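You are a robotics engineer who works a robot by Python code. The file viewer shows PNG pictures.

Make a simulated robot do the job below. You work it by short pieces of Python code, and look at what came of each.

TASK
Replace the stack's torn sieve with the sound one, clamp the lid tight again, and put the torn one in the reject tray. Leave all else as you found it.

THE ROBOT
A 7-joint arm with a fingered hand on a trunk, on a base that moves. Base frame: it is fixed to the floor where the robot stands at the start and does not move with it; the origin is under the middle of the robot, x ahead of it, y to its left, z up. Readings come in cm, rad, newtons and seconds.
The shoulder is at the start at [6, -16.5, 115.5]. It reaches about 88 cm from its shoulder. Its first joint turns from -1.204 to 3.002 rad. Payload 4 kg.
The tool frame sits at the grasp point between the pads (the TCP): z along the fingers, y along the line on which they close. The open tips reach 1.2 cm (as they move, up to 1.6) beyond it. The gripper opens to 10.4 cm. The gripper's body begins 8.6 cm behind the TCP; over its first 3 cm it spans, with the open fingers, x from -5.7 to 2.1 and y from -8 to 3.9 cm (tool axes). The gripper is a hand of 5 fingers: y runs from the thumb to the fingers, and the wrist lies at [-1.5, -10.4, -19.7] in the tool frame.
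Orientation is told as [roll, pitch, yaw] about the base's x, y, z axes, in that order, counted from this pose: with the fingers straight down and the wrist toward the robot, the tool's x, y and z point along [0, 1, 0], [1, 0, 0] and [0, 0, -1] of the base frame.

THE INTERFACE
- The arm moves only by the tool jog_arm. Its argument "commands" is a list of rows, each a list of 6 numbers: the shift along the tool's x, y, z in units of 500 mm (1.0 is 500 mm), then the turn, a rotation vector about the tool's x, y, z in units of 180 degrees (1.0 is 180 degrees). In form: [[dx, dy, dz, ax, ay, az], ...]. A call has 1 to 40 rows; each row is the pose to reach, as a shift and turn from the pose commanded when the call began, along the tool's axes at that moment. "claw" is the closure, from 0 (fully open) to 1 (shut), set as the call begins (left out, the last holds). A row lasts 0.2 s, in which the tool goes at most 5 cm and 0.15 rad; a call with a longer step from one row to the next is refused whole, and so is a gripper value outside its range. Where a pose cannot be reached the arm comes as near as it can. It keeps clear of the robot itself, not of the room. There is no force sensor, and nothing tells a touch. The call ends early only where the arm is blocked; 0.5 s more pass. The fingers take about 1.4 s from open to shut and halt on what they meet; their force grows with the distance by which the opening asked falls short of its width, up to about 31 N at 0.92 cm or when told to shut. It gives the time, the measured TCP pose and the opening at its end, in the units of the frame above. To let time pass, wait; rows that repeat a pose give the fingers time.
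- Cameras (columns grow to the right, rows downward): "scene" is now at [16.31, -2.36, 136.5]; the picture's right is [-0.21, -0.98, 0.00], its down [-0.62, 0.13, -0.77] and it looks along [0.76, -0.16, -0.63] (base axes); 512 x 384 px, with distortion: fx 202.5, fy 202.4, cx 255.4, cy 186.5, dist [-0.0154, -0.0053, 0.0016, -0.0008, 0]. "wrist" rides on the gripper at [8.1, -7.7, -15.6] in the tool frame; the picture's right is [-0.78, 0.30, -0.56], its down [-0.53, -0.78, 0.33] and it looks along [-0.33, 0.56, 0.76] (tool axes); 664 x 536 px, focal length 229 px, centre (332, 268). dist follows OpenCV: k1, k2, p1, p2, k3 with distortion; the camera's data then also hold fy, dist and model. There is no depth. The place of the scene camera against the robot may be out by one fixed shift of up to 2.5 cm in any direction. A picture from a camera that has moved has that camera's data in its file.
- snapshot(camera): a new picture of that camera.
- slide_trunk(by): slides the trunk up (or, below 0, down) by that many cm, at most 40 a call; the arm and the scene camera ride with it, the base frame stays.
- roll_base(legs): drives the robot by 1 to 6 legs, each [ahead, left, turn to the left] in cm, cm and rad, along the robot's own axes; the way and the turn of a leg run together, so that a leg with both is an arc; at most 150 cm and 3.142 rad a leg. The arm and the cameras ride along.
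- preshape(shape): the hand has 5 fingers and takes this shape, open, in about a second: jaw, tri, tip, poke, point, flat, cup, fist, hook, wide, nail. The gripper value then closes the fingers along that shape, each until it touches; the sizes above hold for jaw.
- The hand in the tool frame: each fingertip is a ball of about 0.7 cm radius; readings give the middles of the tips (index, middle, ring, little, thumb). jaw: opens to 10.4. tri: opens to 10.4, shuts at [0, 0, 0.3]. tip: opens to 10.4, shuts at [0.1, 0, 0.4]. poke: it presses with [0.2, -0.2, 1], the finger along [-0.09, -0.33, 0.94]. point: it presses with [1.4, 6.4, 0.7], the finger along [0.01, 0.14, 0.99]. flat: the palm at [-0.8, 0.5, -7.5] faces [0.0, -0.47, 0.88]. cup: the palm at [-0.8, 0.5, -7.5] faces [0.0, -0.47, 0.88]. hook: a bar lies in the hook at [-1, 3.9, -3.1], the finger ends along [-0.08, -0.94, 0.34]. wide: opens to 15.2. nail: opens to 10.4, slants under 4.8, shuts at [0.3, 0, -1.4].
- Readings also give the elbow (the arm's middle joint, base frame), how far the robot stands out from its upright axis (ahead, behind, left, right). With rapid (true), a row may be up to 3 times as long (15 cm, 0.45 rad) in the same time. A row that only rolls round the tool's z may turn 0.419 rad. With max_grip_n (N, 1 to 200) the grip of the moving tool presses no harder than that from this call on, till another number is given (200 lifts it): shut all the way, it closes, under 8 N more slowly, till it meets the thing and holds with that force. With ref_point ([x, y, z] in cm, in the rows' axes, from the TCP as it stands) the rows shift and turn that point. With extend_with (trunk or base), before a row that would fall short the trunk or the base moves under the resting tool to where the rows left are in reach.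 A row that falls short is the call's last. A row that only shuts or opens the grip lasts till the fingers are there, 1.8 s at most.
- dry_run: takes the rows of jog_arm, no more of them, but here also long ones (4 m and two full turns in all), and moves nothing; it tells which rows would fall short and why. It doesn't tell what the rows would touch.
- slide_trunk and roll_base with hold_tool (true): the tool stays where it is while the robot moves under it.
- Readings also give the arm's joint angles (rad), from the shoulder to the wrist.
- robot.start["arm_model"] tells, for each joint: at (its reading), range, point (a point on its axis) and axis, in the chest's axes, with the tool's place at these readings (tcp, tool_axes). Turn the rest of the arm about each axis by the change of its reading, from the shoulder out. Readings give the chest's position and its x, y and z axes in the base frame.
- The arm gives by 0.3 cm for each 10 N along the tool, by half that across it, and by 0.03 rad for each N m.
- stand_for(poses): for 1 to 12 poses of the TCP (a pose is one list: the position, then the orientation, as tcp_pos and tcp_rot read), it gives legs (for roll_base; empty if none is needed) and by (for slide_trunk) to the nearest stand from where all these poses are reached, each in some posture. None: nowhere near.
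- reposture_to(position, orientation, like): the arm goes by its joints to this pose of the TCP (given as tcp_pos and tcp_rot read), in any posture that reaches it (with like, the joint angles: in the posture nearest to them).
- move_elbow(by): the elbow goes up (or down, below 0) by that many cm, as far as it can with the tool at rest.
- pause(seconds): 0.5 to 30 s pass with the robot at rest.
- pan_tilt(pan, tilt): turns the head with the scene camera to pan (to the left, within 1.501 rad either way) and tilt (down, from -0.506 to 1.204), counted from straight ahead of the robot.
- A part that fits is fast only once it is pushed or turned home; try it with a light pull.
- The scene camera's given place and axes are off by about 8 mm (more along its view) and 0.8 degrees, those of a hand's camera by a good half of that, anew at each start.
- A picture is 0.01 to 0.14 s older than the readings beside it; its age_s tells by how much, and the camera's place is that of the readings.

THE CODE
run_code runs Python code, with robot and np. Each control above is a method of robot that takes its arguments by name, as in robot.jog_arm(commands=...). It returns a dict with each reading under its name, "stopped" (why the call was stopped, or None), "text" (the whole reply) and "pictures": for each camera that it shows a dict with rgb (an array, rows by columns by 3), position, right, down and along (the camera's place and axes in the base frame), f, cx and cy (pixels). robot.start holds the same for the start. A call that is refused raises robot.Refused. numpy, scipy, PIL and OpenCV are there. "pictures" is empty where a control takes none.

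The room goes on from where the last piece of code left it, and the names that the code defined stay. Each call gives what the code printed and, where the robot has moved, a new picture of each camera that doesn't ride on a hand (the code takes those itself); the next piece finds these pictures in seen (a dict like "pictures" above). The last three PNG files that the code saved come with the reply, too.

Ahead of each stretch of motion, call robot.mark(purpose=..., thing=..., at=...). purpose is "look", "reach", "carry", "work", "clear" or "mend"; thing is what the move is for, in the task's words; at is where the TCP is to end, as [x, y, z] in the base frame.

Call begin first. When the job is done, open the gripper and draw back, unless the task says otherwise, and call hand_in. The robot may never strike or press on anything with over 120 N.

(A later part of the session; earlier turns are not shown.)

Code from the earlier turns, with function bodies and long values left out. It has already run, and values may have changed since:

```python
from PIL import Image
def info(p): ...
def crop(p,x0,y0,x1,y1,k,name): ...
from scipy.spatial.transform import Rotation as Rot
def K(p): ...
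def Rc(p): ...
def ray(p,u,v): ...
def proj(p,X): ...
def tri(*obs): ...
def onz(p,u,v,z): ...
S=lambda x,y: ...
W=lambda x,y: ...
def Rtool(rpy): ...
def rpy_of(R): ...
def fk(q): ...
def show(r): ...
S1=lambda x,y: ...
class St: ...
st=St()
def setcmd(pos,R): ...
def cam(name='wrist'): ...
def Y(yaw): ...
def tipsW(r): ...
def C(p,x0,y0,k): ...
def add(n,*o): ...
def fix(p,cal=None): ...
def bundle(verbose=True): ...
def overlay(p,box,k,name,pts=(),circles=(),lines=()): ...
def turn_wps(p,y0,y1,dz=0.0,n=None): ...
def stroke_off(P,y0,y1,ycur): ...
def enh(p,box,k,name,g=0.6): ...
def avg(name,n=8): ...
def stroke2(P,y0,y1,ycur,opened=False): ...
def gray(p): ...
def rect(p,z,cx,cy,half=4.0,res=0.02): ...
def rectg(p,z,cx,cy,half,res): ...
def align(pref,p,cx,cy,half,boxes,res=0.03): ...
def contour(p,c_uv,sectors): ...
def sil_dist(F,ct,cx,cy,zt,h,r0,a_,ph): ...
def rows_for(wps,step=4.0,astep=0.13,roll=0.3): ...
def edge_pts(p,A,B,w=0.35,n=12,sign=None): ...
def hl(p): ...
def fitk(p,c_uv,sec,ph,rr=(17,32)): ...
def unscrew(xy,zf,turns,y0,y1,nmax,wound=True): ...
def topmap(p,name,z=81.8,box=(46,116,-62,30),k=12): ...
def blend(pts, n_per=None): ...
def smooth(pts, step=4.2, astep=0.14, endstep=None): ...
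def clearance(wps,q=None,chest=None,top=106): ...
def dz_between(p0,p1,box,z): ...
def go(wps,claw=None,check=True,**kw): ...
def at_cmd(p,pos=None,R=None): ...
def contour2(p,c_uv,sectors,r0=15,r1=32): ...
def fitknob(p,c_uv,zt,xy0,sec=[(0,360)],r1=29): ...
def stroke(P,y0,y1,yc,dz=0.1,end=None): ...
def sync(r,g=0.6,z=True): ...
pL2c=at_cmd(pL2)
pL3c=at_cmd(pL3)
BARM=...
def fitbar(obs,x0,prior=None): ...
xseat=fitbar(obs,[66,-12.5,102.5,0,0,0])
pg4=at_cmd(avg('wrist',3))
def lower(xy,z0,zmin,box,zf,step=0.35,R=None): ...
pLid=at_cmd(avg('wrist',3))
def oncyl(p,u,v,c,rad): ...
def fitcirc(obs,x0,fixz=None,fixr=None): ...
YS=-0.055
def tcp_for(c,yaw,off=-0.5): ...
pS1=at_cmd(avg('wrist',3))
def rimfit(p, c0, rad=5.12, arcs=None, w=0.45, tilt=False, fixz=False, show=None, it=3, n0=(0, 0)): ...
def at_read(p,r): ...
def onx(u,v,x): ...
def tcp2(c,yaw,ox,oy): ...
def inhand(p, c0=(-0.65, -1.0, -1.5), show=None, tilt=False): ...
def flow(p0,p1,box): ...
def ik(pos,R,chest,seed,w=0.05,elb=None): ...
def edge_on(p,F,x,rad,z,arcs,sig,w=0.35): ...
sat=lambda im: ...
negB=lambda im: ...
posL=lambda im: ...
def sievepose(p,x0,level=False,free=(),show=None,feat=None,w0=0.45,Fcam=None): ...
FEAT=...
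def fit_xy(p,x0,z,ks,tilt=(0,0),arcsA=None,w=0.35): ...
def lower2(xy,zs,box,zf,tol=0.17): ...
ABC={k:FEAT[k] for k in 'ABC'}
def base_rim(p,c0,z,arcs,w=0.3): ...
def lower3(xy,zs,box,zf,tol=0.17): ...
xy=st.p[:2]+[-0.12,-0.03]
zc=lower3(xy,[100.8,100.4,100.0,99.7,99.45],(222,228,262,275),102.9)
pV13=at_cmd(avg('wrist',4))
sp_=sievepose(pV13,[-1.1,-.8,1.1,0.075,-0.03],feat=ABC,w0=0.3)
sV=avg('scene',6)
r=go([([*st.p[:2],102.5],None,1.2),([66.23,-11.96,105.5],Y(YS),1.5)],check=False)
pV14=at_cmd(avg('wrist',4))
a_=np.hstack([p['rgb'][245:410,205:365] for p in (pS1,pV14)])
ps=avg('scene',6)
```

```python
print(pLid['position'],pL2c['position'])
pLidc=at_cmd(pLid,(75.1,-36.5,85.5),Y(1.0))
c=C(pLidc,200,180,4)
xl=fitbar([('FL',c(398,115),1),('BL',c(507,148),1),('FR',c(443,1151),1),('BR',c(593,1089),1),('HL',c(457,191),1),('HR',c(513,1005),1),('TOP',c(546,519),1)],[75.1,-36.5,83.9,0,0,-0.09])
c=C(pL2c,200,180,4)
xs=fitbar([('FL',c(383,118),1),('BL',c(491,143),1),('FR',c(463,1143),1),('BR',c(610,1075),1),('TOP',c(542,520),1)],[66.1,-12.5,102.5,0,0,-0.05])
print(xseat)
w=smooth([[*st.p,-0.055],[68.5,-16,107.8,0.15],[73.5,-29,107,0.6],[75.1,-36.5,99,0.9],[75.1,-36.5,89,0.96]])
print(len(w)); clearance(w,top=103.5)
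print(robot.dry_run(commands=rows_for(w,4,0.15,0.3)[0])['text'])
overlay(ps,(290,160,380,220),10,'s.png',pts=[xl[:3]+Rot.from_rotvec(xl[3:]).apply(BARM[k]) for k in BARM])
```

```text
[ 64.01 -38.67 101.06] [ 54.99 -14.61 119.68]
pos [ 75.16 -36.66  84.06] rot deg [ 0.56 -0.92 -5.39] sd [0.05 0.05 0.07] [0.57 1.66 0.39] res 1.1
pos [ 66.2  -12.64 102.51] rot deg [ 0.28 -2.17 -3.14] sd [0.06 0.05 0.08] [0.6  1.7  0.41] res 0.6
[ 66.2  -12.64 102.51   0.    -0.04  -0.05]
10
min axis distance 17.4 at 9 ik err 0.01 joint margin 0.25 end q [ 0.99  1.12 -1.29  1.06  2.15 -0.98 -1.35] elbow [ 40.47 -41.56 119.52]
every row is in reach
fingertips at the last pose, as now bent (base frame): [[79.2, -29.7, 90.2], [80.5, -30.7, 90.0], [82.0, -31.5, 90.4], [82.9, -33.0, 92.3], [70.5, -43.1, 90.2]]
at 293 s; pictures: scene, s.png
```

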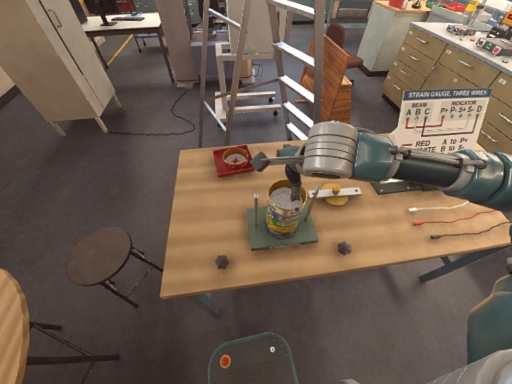

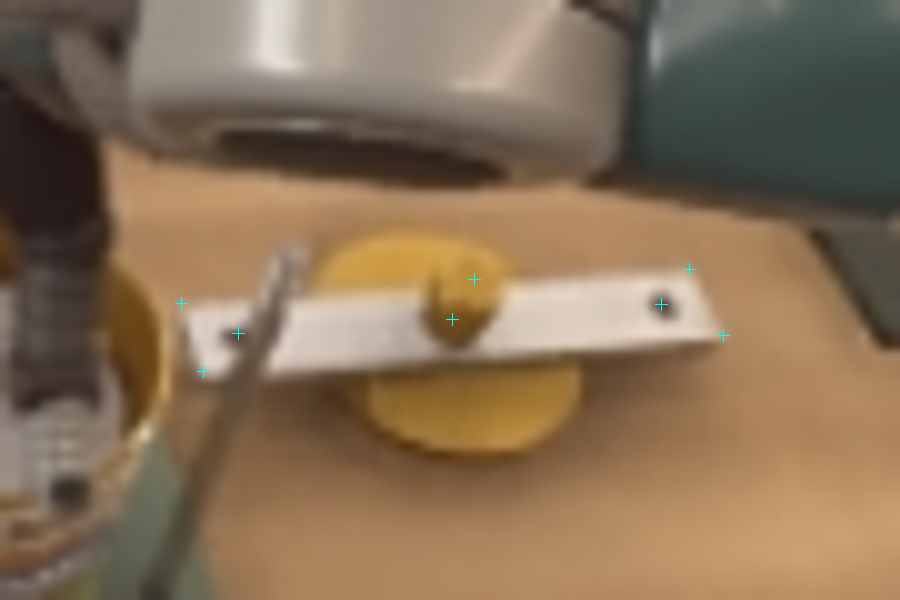

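```python
robot.mark(purpose='reach',thing='lid',at=[75.1,-36.5,85.55])
r=robot.preshape(shape='tri'); print(r['tcp_pos'],r['fingertips'])
w=smooth([[*st.p,-0.055],[68.5,-16,107.8,0.15],[73.5,-29,107,0.6],[75.1,-36.5,99,0.9],[75.1,-36.5,88.5,0.96]])
r=go(w,claw=0.55,astep=0.15,max_grip_n=10)
pa=at_cmd(avg('wrist',4)); crop(pa,200,180,440,500,4,'a.png')
overlay(pa,(200,180,440,500),4,'b.png',pts=[xl[:3]+Rot.from_rotvec(xl[3:]).apply(BARM[k]) for k in BARM])
```

```text
[66.29, -11.93, 105.49] [[0.86, 5.8, 0.32], [-0.89, 5.87, 0.43], [-2.46, -0.62, -5.0], [-3.69, -0.94, -5.49], [0.09, -6.03, 0.16]]
t 297.1 tcp [75.14, -36.6, 88.8] [0.004, 0.002, 0.961] err [ 0.04 -0.1   0.3 ] w 4.7 q [1.009, 1.126, -1.332, 1.049, 2.175, -0.979, -1.365] elb [40.58, -41.47, 119.91]
at 297 s; pictures: scene, a.png, b.png
```

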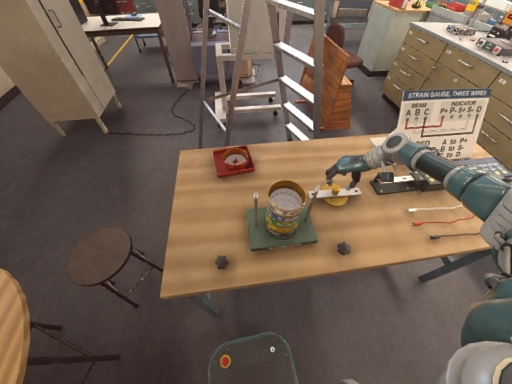

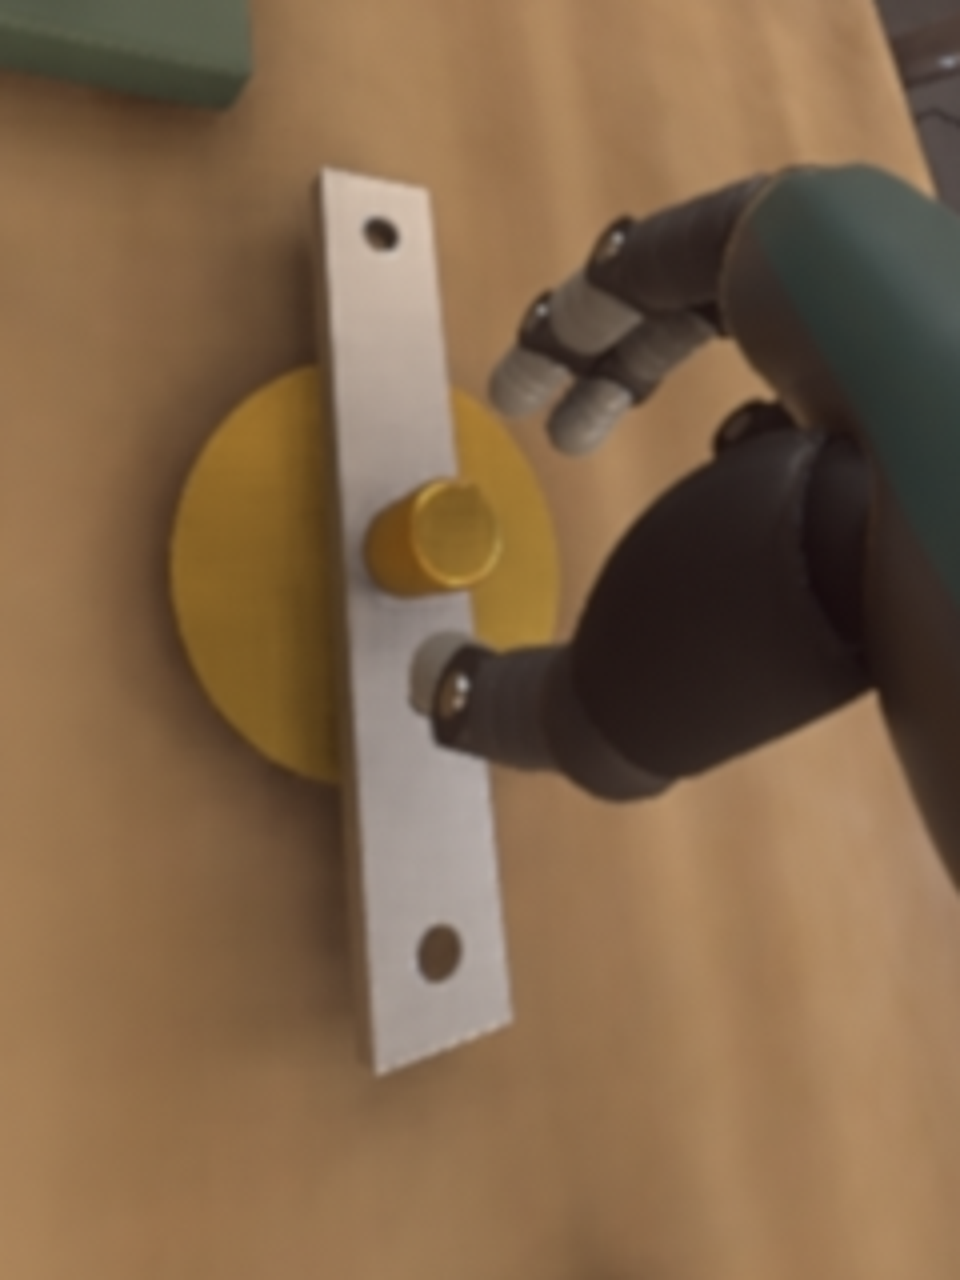

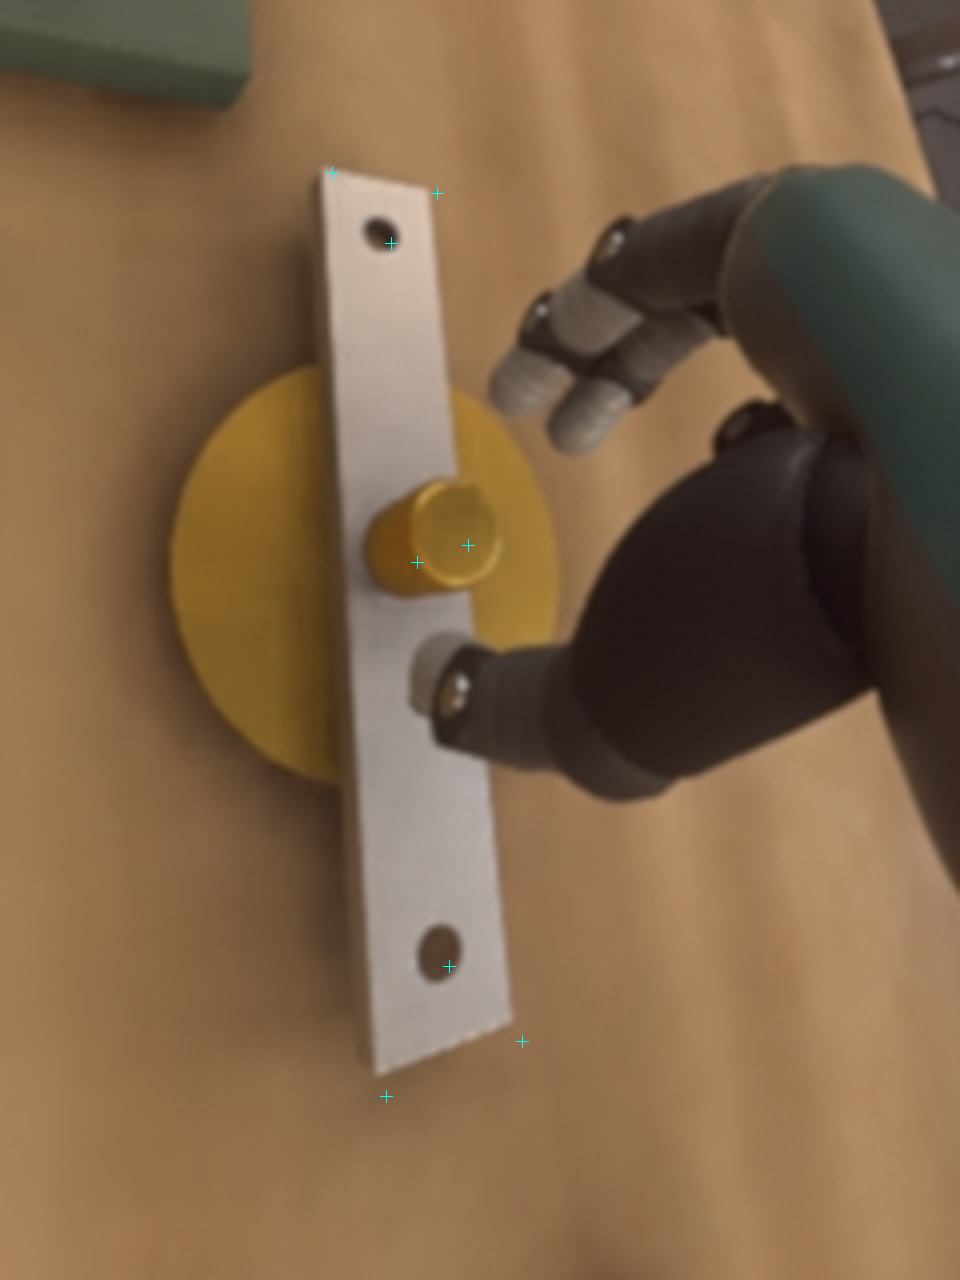

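```python
c=C(pa,200,180,4)
xa=fitbar([('FL',c(322,166),1),('BL',c(428,189),1),('FR',c(376,1076),1),('BR',c(513,1021),1),('HL',c(381,234),1),('HR',c(439,953),1),('TOP',c(456,533),1)],[75.1,-36.5,83.9,0,0,-0.09])
xa2=fitbar([('FL',c(322,166),1),('BL',c(428,189),1),('FR',c(376,1076),1),('BR',c(513,1021),1),('HL',c(381,234),1),('HR',c(439,953),1),('TOP',c(456,533),1)],[75.1,-36.5,83.9,0,0,-0.09],prior=[9,9,9,.002,.002,1])
c=C(pLidc,200,180,4)
xl2=fitbar([('FL',c(398,115),1),('BL',c(507,148),1),('FR',c(443,1151),1),('BR',c(593,1089),1),('HL',c(457,191),1),('HR',c(513,1005),1),('TOP',c(546,519),1)],[75.1,-36.5,83.9,0,0,-0.09],prior=[9,9,9,.002,.002,1])
c=C(pL2c,200,180,4)
xs2=fitbar([('FL',c(383,118),1),('BL',c(491,143),1),('FR',c(463,1143),1),('BR',c(610,1075),1),('TOP',c(542,520),1)],[66.1,-12.5,102.5,0,0,-0.05],prior=[9,9,9,.002,.002,1])
print(st.p, xs2[:3]-[66.05,-12.5,104.1])
```

```text
pos [ 75.08 -36.33  83.82] rot deg [ 0.39 -1.37 -5.2 ] sd [0.05 0.05 0.09] [0.73 1.93 0.42] res 1.0
pos [ 75.07 -36.31  83.82] rot deg [ 0.01 -0.   -5.4 ] sd [0.05 0.04 0.08] [0.11 0.11 0.26] res 1.0
pos [ 75.16 -36.62  84.07] rot deg [ 0.02 -0.   -5.69] sd [0.05 0.03 0.06] [0.11 0.11 0.25] res 1.2
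pos [ 66.18 -12.62 102.49] rot deg [ 0.01 -0.01 -3.29] sd [0.05 0.04 0.07] [0.11 0.11 0.28] res 1.1
[ 75.1 -36.5  88.5] [ 0.13 -0.12 -1.61]
at 297 s; pictures: none, as the robot has not moved
```

```python
r=go([([74.95,-36.21,87.2],Y(0.963)),([74.95,-36.21,85.45],Y(0.963),2.0)],check=False)
pb=at_cmd(avg('wrist',4)); crop(pb,200,180,440,500,4,'a.png')
```

```text
t 298.0 tcp [75.12, -36.12, 85.5] [-0.001, 0.002, 0.964] err [0.17 0.09 0.05] w 4.7 q [0.977, 1.086, -1.37, 1.0, 2.231, -0.93, -1.433] elb [41.43, -40.31, 118.78]
at 298 s; pictures: scene, a.png
```

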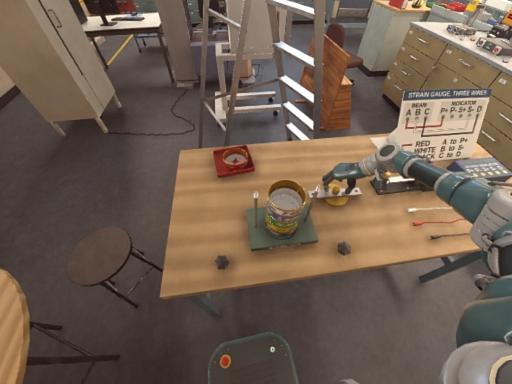

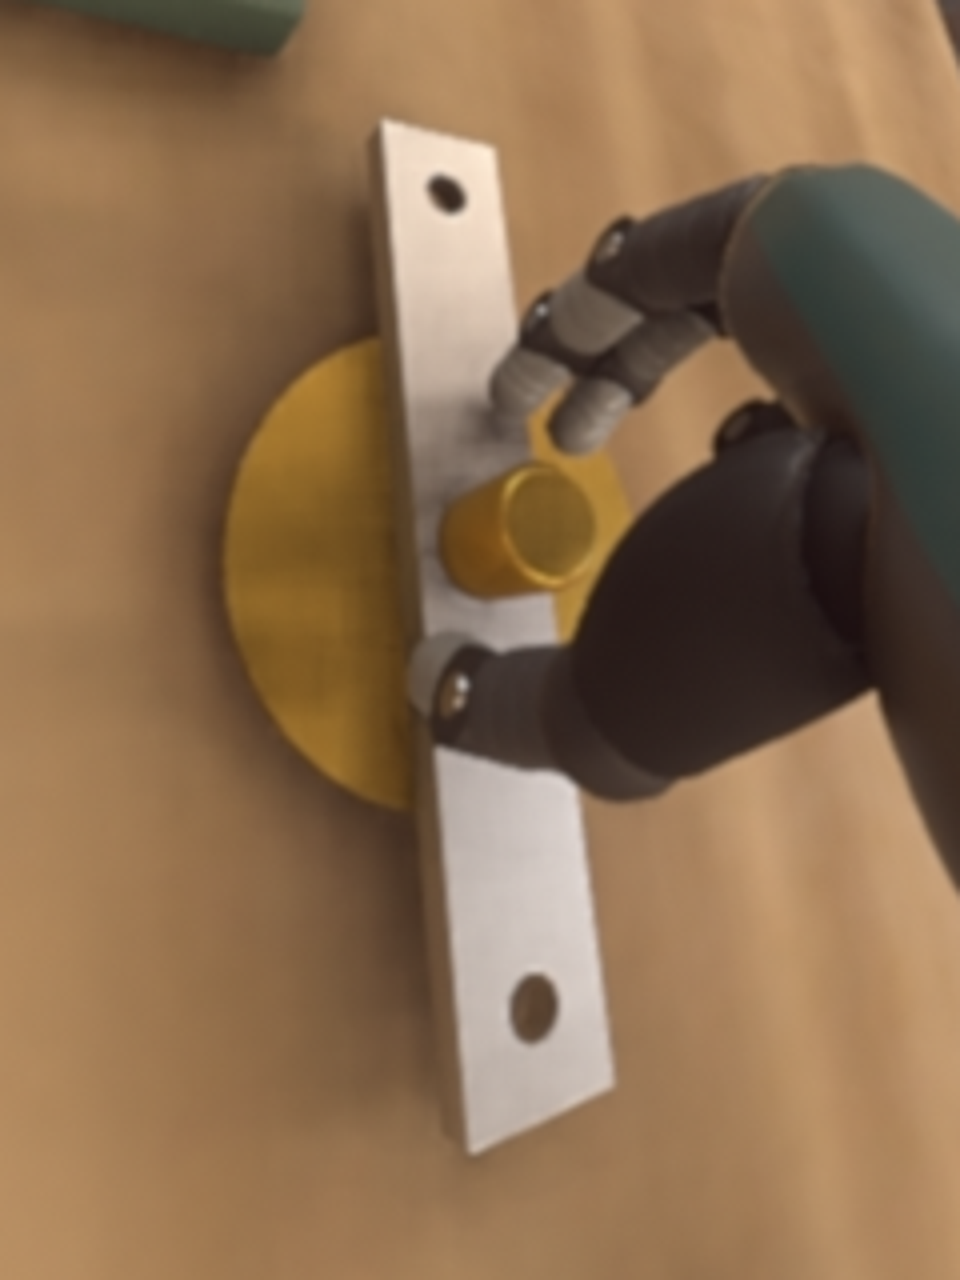

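```python
r=go([(st.p.copy(),None)],claw=1.0,max_grip_n=10,check=False); print(r['fingertips'])
pc=at_cmd(cam()); crop(pc,200,180,440,500,4,'a.png')
robot.mark(purpose='carry',thing='lid',at=[66.05,-12.5,104.1])
r=go([(st.p+[0,0,1],None,1.0),(st.p+[0,0,4],None,2.0)],check=False); print(r['fingertips'])
pd_=at_cmd(avg('wrist',4)); crop(pd_,200,180,440,500,4,'b.png')
```

```text
t 299.6 tcp [75.09, -36.15, 85.5] [-0.001, 0.002, 0.964] err [0.14 0.06 0.05] w 1.81 q [0.977, 1.087, -1.368, 0.998, 2.231, -0.93, -1.433] elb [41.43, -40.31, 118.78]
[[0.95, 1.33, 0.44], [-0.85, 1.53, 0.38], [-2.47, -0.75, -5.56], [-3.72, -0.78, -6.31], [-0.01, -1.83, 0.31]]
t 300.7 tcp [74.84, -36.36, 89.5] [-0.001, 0.002, 0.964] err [-0.11 -0.15  0.05] w 1.57 q [1.031, 1.152, -1.356, 1.1, 2.176, -0.963, -1.34] elb [40.08, -41.98, 120.52]
[[0.91, 1.28, 0.45], [-0.84, 1.5, 0.41], [-2.46, -0.47, -6.4], [-3.77, -0.59, -6.99], [-0.02, -1.8, 0.33]]
at 301 s; pictures: scene, a.png, b.png
```

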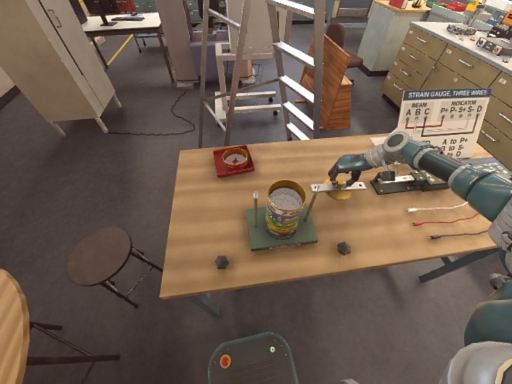

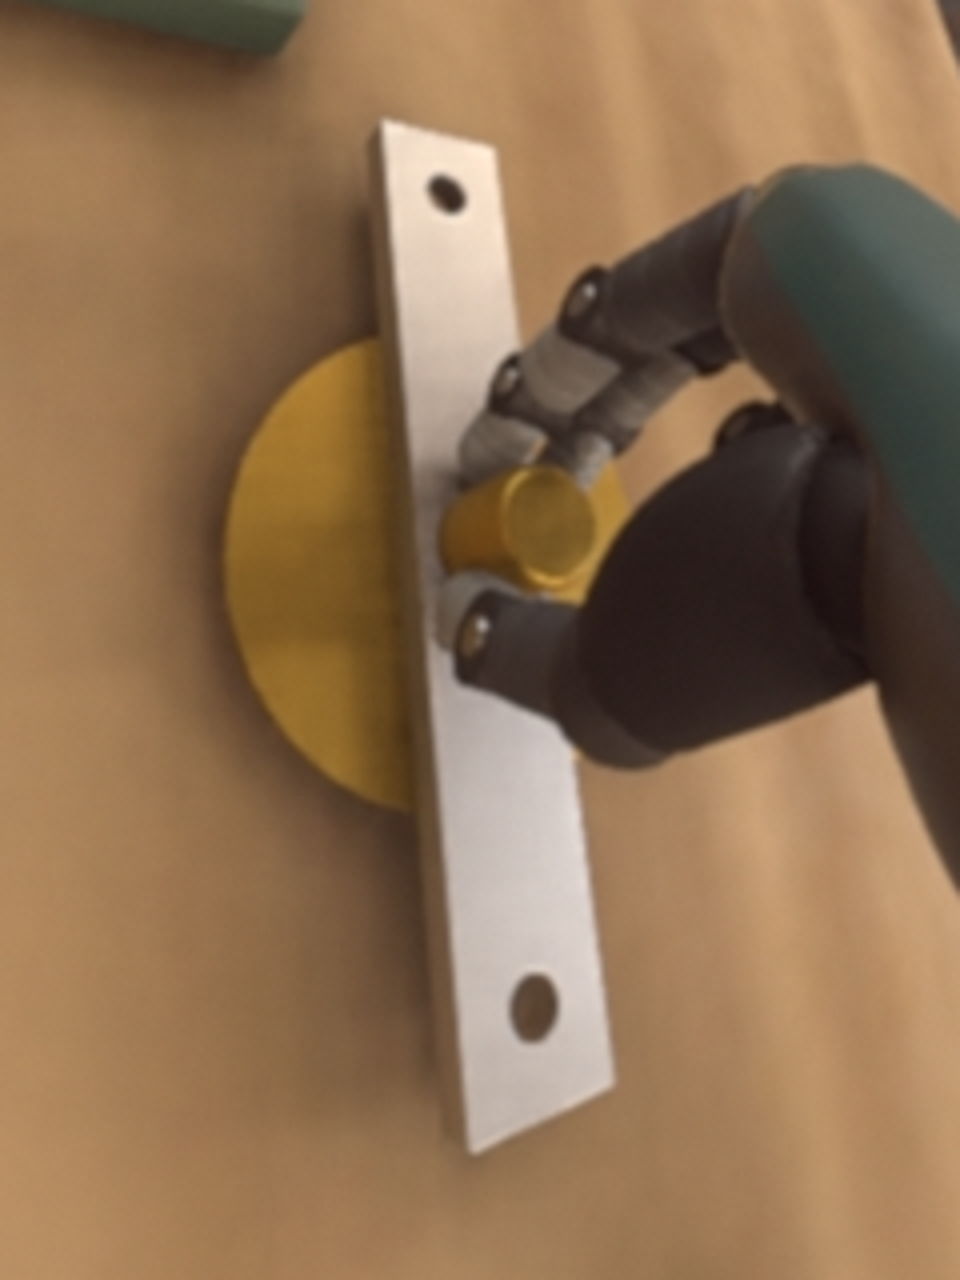

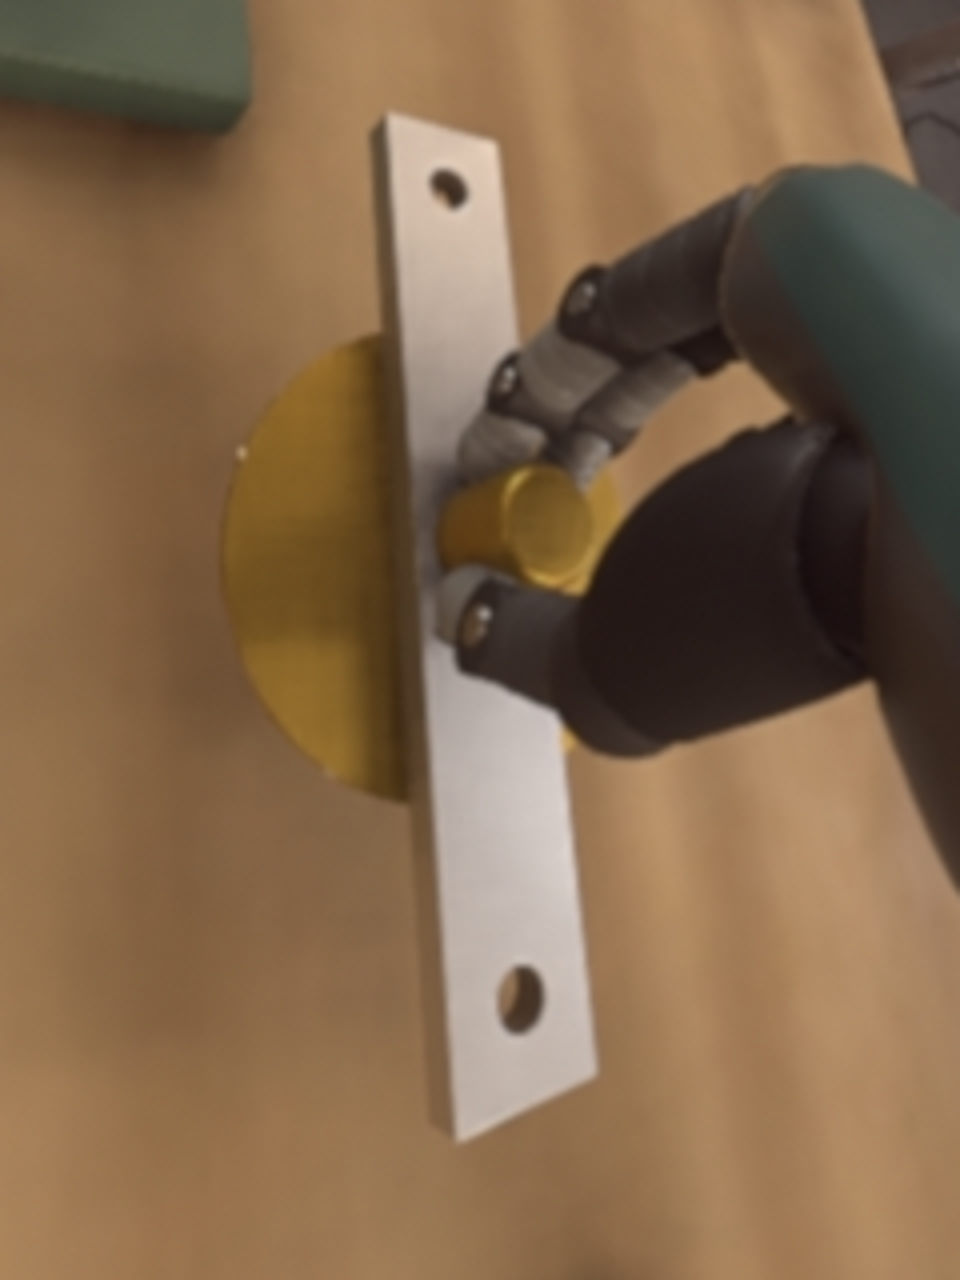

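```python
c=C(pd_,200,180,4)
xh=fitbar([('FL',c(389,112),1),('BL',c(497,140),1),('FR',c(458,1143),1),('BR',c(598,1073),1),('HL',c(450,189),1),('HR',c(521,999),1),('TOP',c(547,524),1)],[75.1,-36.5,87.9,0,0,-0.09])
c=C(pb,200,180,4)
xb=fitbar([('FL',c(386,119),1),('BL',c(496,148),1),('FR',c(471,1155),1),('BR',c(615,1085),1),('HL',c(447,193),1),('HR',c(534,1008),1),('TOP',c(550,525),1)],[75.1,-36.5,83.9,0,0,-0.09])
print(st.p)
crop(pg4,200,180,440,500,4,'a.png'); crop(pL3c,200,180,440,500,4,'b.png'); print(pg4['position'],pL3c['position'])
```

```text
pos [ 75.04 -36.41  87.92] rot deg [ 1.93  0.31 -5.29] sd [0.05 0.05 0.07] [0.58 1.66 0.4 ] res 1.3
pos [ 75.07 -36.51  84.03] rot deg [ 0.31 -0.83 -5.21] sd [0.05 0.05 0.06] [0.57 1.65 0.39] res 1.3
[ 74.95 -36.21  89.45]
[ 55.81 -17.69 125.05] [ 54.99 -14.61 122.98]
at 301 s; pictures: a.png, b.png
```

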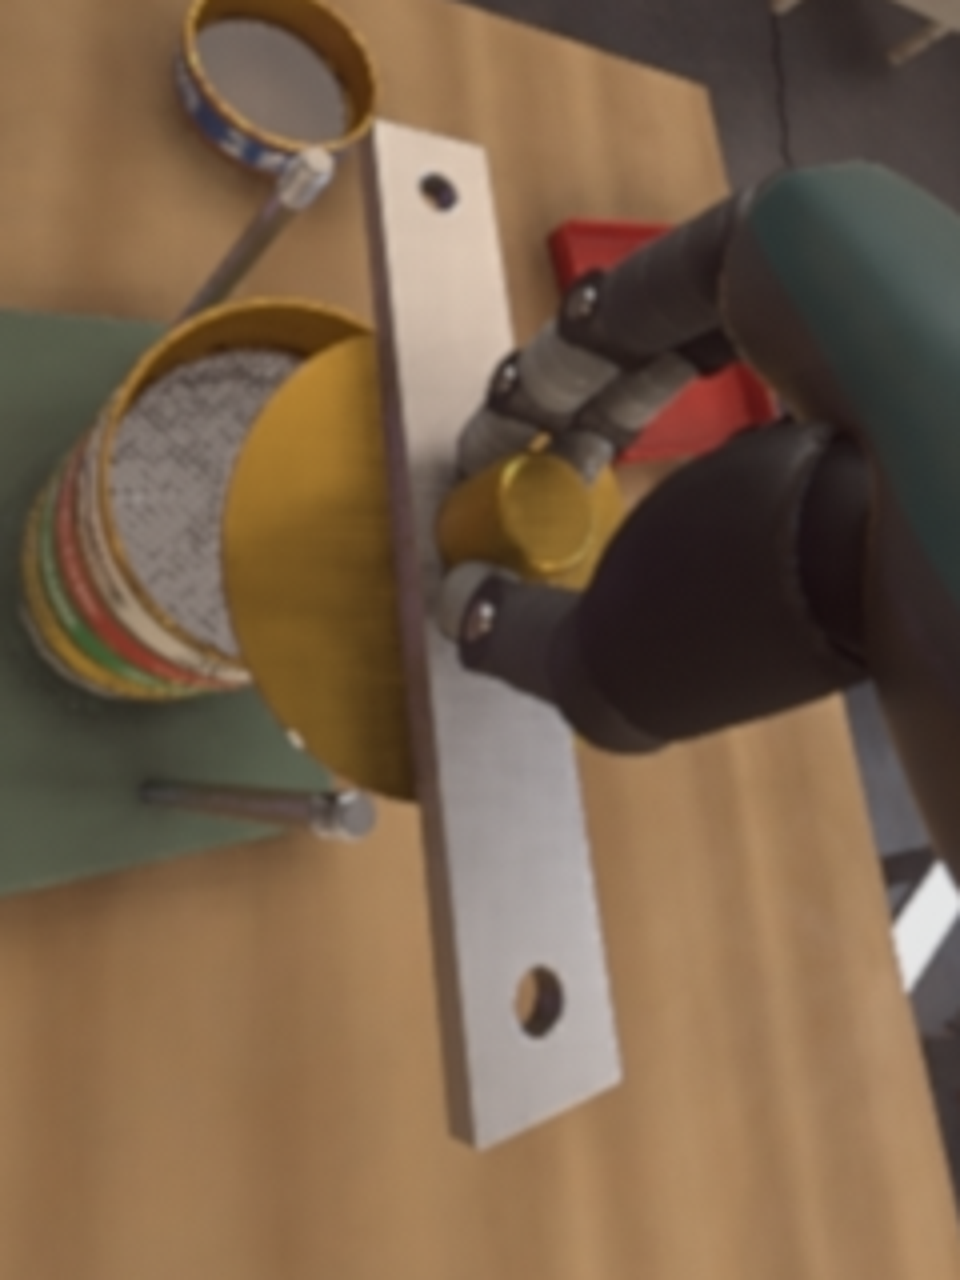

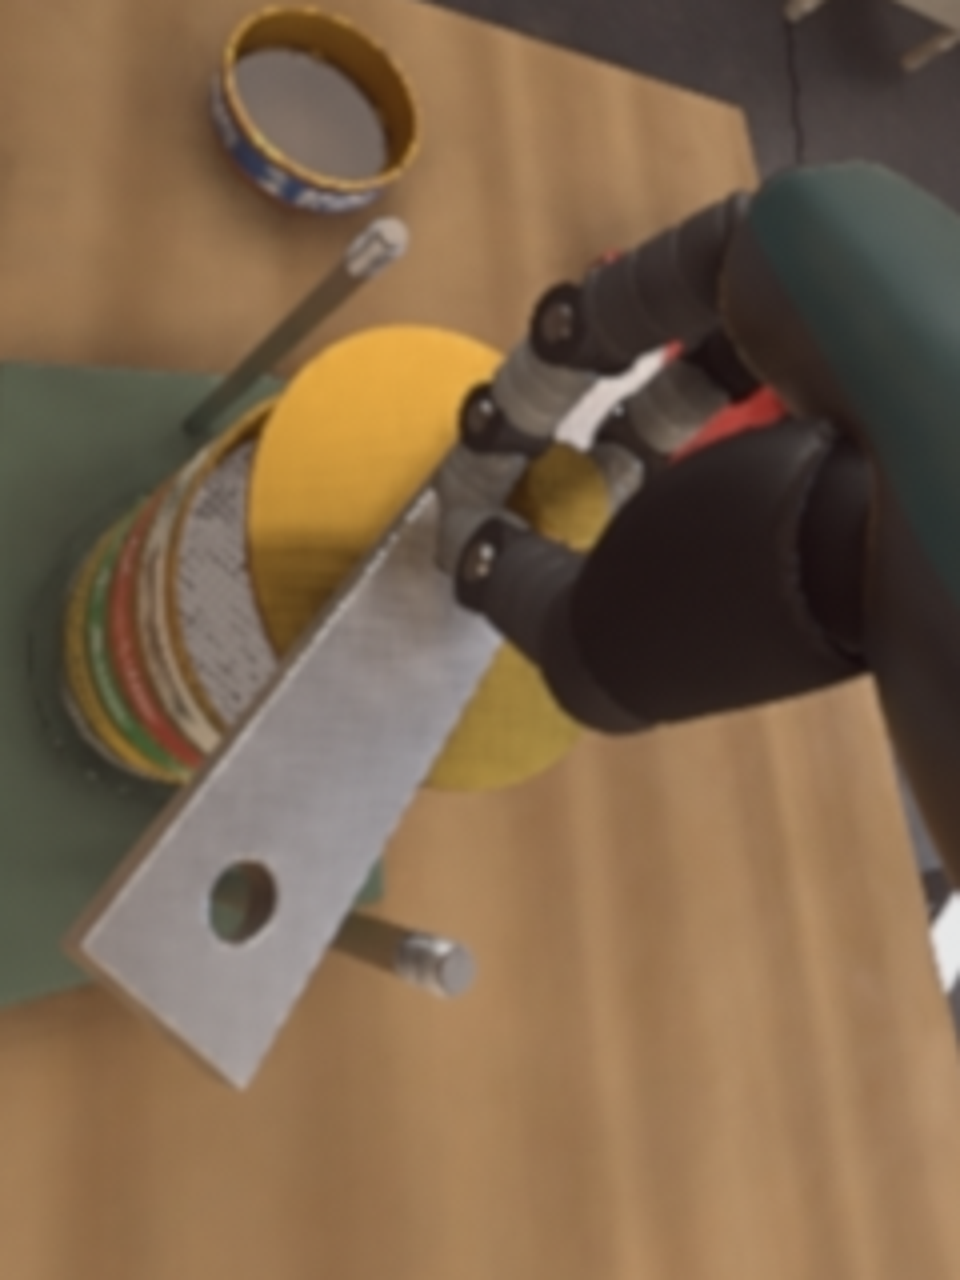

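```python
w=smooth([[*st.p,0.963],[74.8,-36.0,104,0.97],[73.5,-31,110.6,0.98],[66.1,-12.45,110.4,1.0]],step=3.6)
clearance(w,top=103.5)
r=go(w,astep=0.15)
pe=at_cmd(avg('wrist',6)); crop(pe,200,180,440,500,4,'a.png')
```

```text
min axis distance 18.2 at 0 ik err 0.0 joint margin 0.43 end q [ 1.41  1.27 -1.32  2.08  1.7  -1.05 -0.21] elbow [ 38.45 -43.82 126.62]
t 303.7 tcp [65.95, -12.83, 110.45] [0.0, -0.004, 0.996] err [-0.15 -0.38  0.05] w 1.66 q [1.396, 1.29, -1.314, 2.087, 1.705, -1.037, -0.227] elb [37.58, -43.6, 127.11]
at 304 s; pictures: scene, a.png
```

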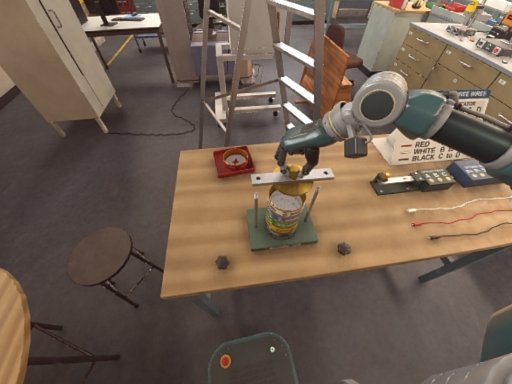

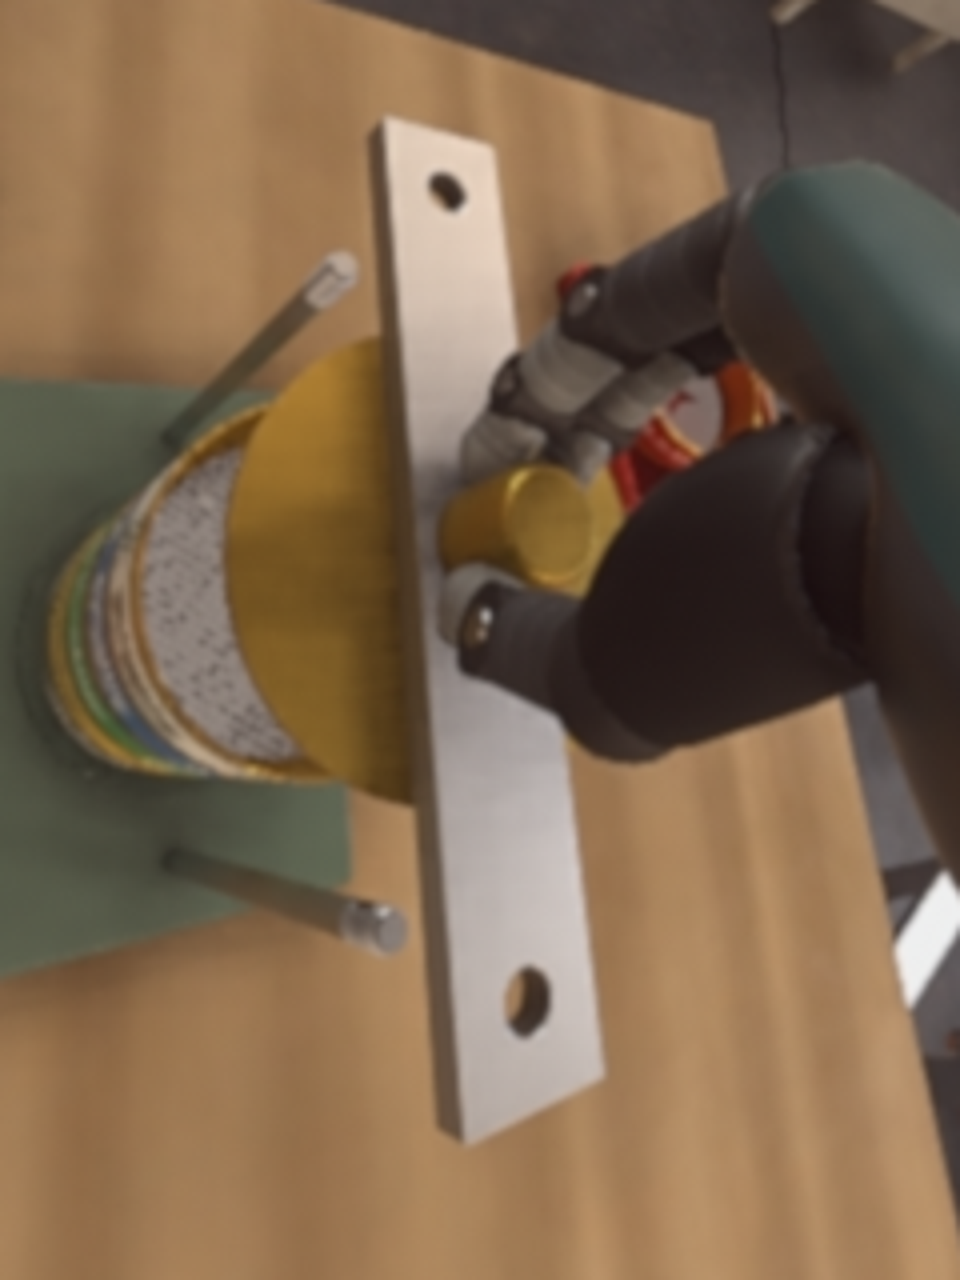

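```python
c=C(pe,200,180,4)
xh=fitbar([('FL',c(387,116),1),('BL',c(494,145),1),('FR',c(468,1145),1),('BR',c(605,1075),1),('HL',c(448,191),1),('HR',c(527,1001),1),('TOP',c(548,524),1)],[66.1,-12.5,108.9,0,0,-0.05])
Rh=Rot.from_rotvec(xh[3:]).as_matrix()
print('holes',[xh[:3]+Rh@BARM[k] for k in('HL','HR')])
F=fix(pe)
for z in (103.1,103.3,103.5):
    a=onz(F,*c(343,267)[1:],z); b=onz(F,*c(391,930)[1:],z); print(z,a,b,np.linalg.norm(a-b),(a+b)/2,np.degrees(np.arctan2(-(a-b)[0],(a-b)[1])))
print('feet',onz(F,*c(172,436)[1:],84),onz(F,*c(172,858)[1:],84))
c2=C(pL2c,200,180,4);F2=fix(pL2c)
for z in (103.1,103.3,103.5):
    a=onz(F2,*c2(457,177)[1:],z); b=onz(F2,*c2(552,1004)[1:],z); print('ref',z,a,b,np.linalg.norm(a-b),(a+b)/2)
print('ref feet',onz(F2,*c2(218,403)[1:],84),onz(F2,*c2(222,885)[1:],84))
Rs=Rot.from_rotvec(xs[3:]).as_matrix();print('ref holes',[xs[:3]+Rs@BARM[k] for k in('HL','HR')])
crop(pe,265,232,300,267,24,'a.png');crop(pe,275,395,310,430,24,'b.png')
```

```text
pos [ 66.25 -12.67 108.86] rot deg [ 1.17  0.67 -2.93] sd [0.05 0.05 0.07] [0.58 1.67 0.4 ] res 1.4
holes [array([ 66.68,  -4.24, 109.03]), array([ 65.81, -21.11, 108.69])]
103.1 [ 66.59  -3.57 103.1 ] [ 65.75 -20.73 103.1 ] 17.178079890871455 [ 66.17 -12.15 103.1 ] -2.7775516023283267
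103.3 [ 66.49  -3.67 103.3 ] [ 65.66 -20.68 103.3 ] 17.02733546148753 [ 66.07 -12.17 103.3 ] -2.777551602328336
103.5 [ 66.39  -3.77 103.5 ] [ 65.57 -20.62 103.5 ] 16.87659103210362 [ 65.98 -12.2  103.5 ] -2.7775516023283435
feet [66.59 -3.57 84.  ] [ 65.63 -20.69  84.  ]
ref 103.1 [ 66.72  -3.98 103.1 ] [ 65.81 -21.19 103.1 ] 17.233576998947587 [ 66.26 -12.59 103.1 ]
ref 103.3 [ 66.58  -4.11 103.3 ] [ 65.68 -21.11 103.3 ] 17.02457112712317 [ 66.13 -12.61 103.3 ]
ref 103.5 [ 66.44  -4.24 103.5 ] [ 65.55 -21.03 103.5 ] 16.81556525529876 [ 66.   -12.64 103.5 ]
ref feet [66.69 -3.95 84.  ] [ 65.6  -21.07  84.  ]
ref holes [array([ 66.66,  -4.21, 102.56]), array([ 65.73, -21.08, 102.46])]
at 304 s; pictures: a.png, b.png
```

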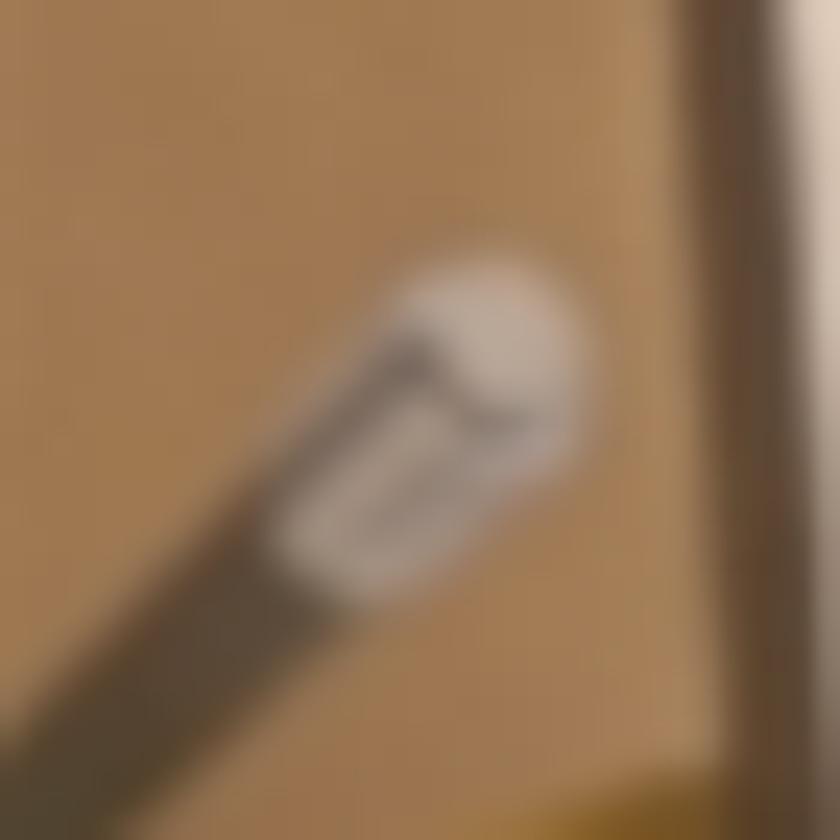

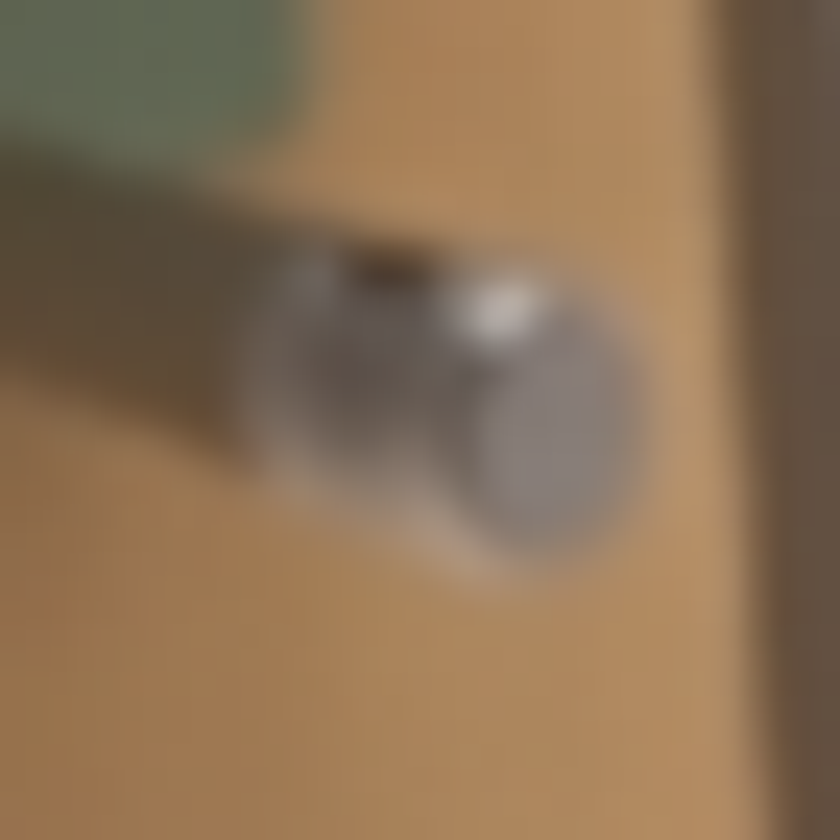

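```python
RL=Rot.from_rotvec([-0.014,0,0]).as_matrix()@Y(1.0)
r=go([([65.99,-12.02,108.4],RL,2.0),([65.99,-12.02,106.4],RL,1.5)],check=False)
pf=at_cmd(avg('wrist',6)); crop(pf,200,180,440,500,4,'a.png')
overlay(pf,(200,180,440,500),4,'b.png',pts=[[66.59,-3.57,84],[65.63,-20.69,84],[66.49,-3.67,103.3],[65.66,-20.68,103.3]],lines=[([66.59,-3.57,84],[66.49,-3.67,103.3]),([65.63,-20.69,84],[65.66,-20.68,103.3])])
```

```text
t 305.0 tcp [65.88, -12.15, 106.46] [-0.01, 0.012, 1.001] err [-0.11 -0.13  0.06] w 1.66 q [1.325, 1.267, -1.354, 2.096, 1.607, -0.967, -0.209] elb [38.03, -43.22, 125.83]
at 305 s; pictures: scene, a.png, b.png
```

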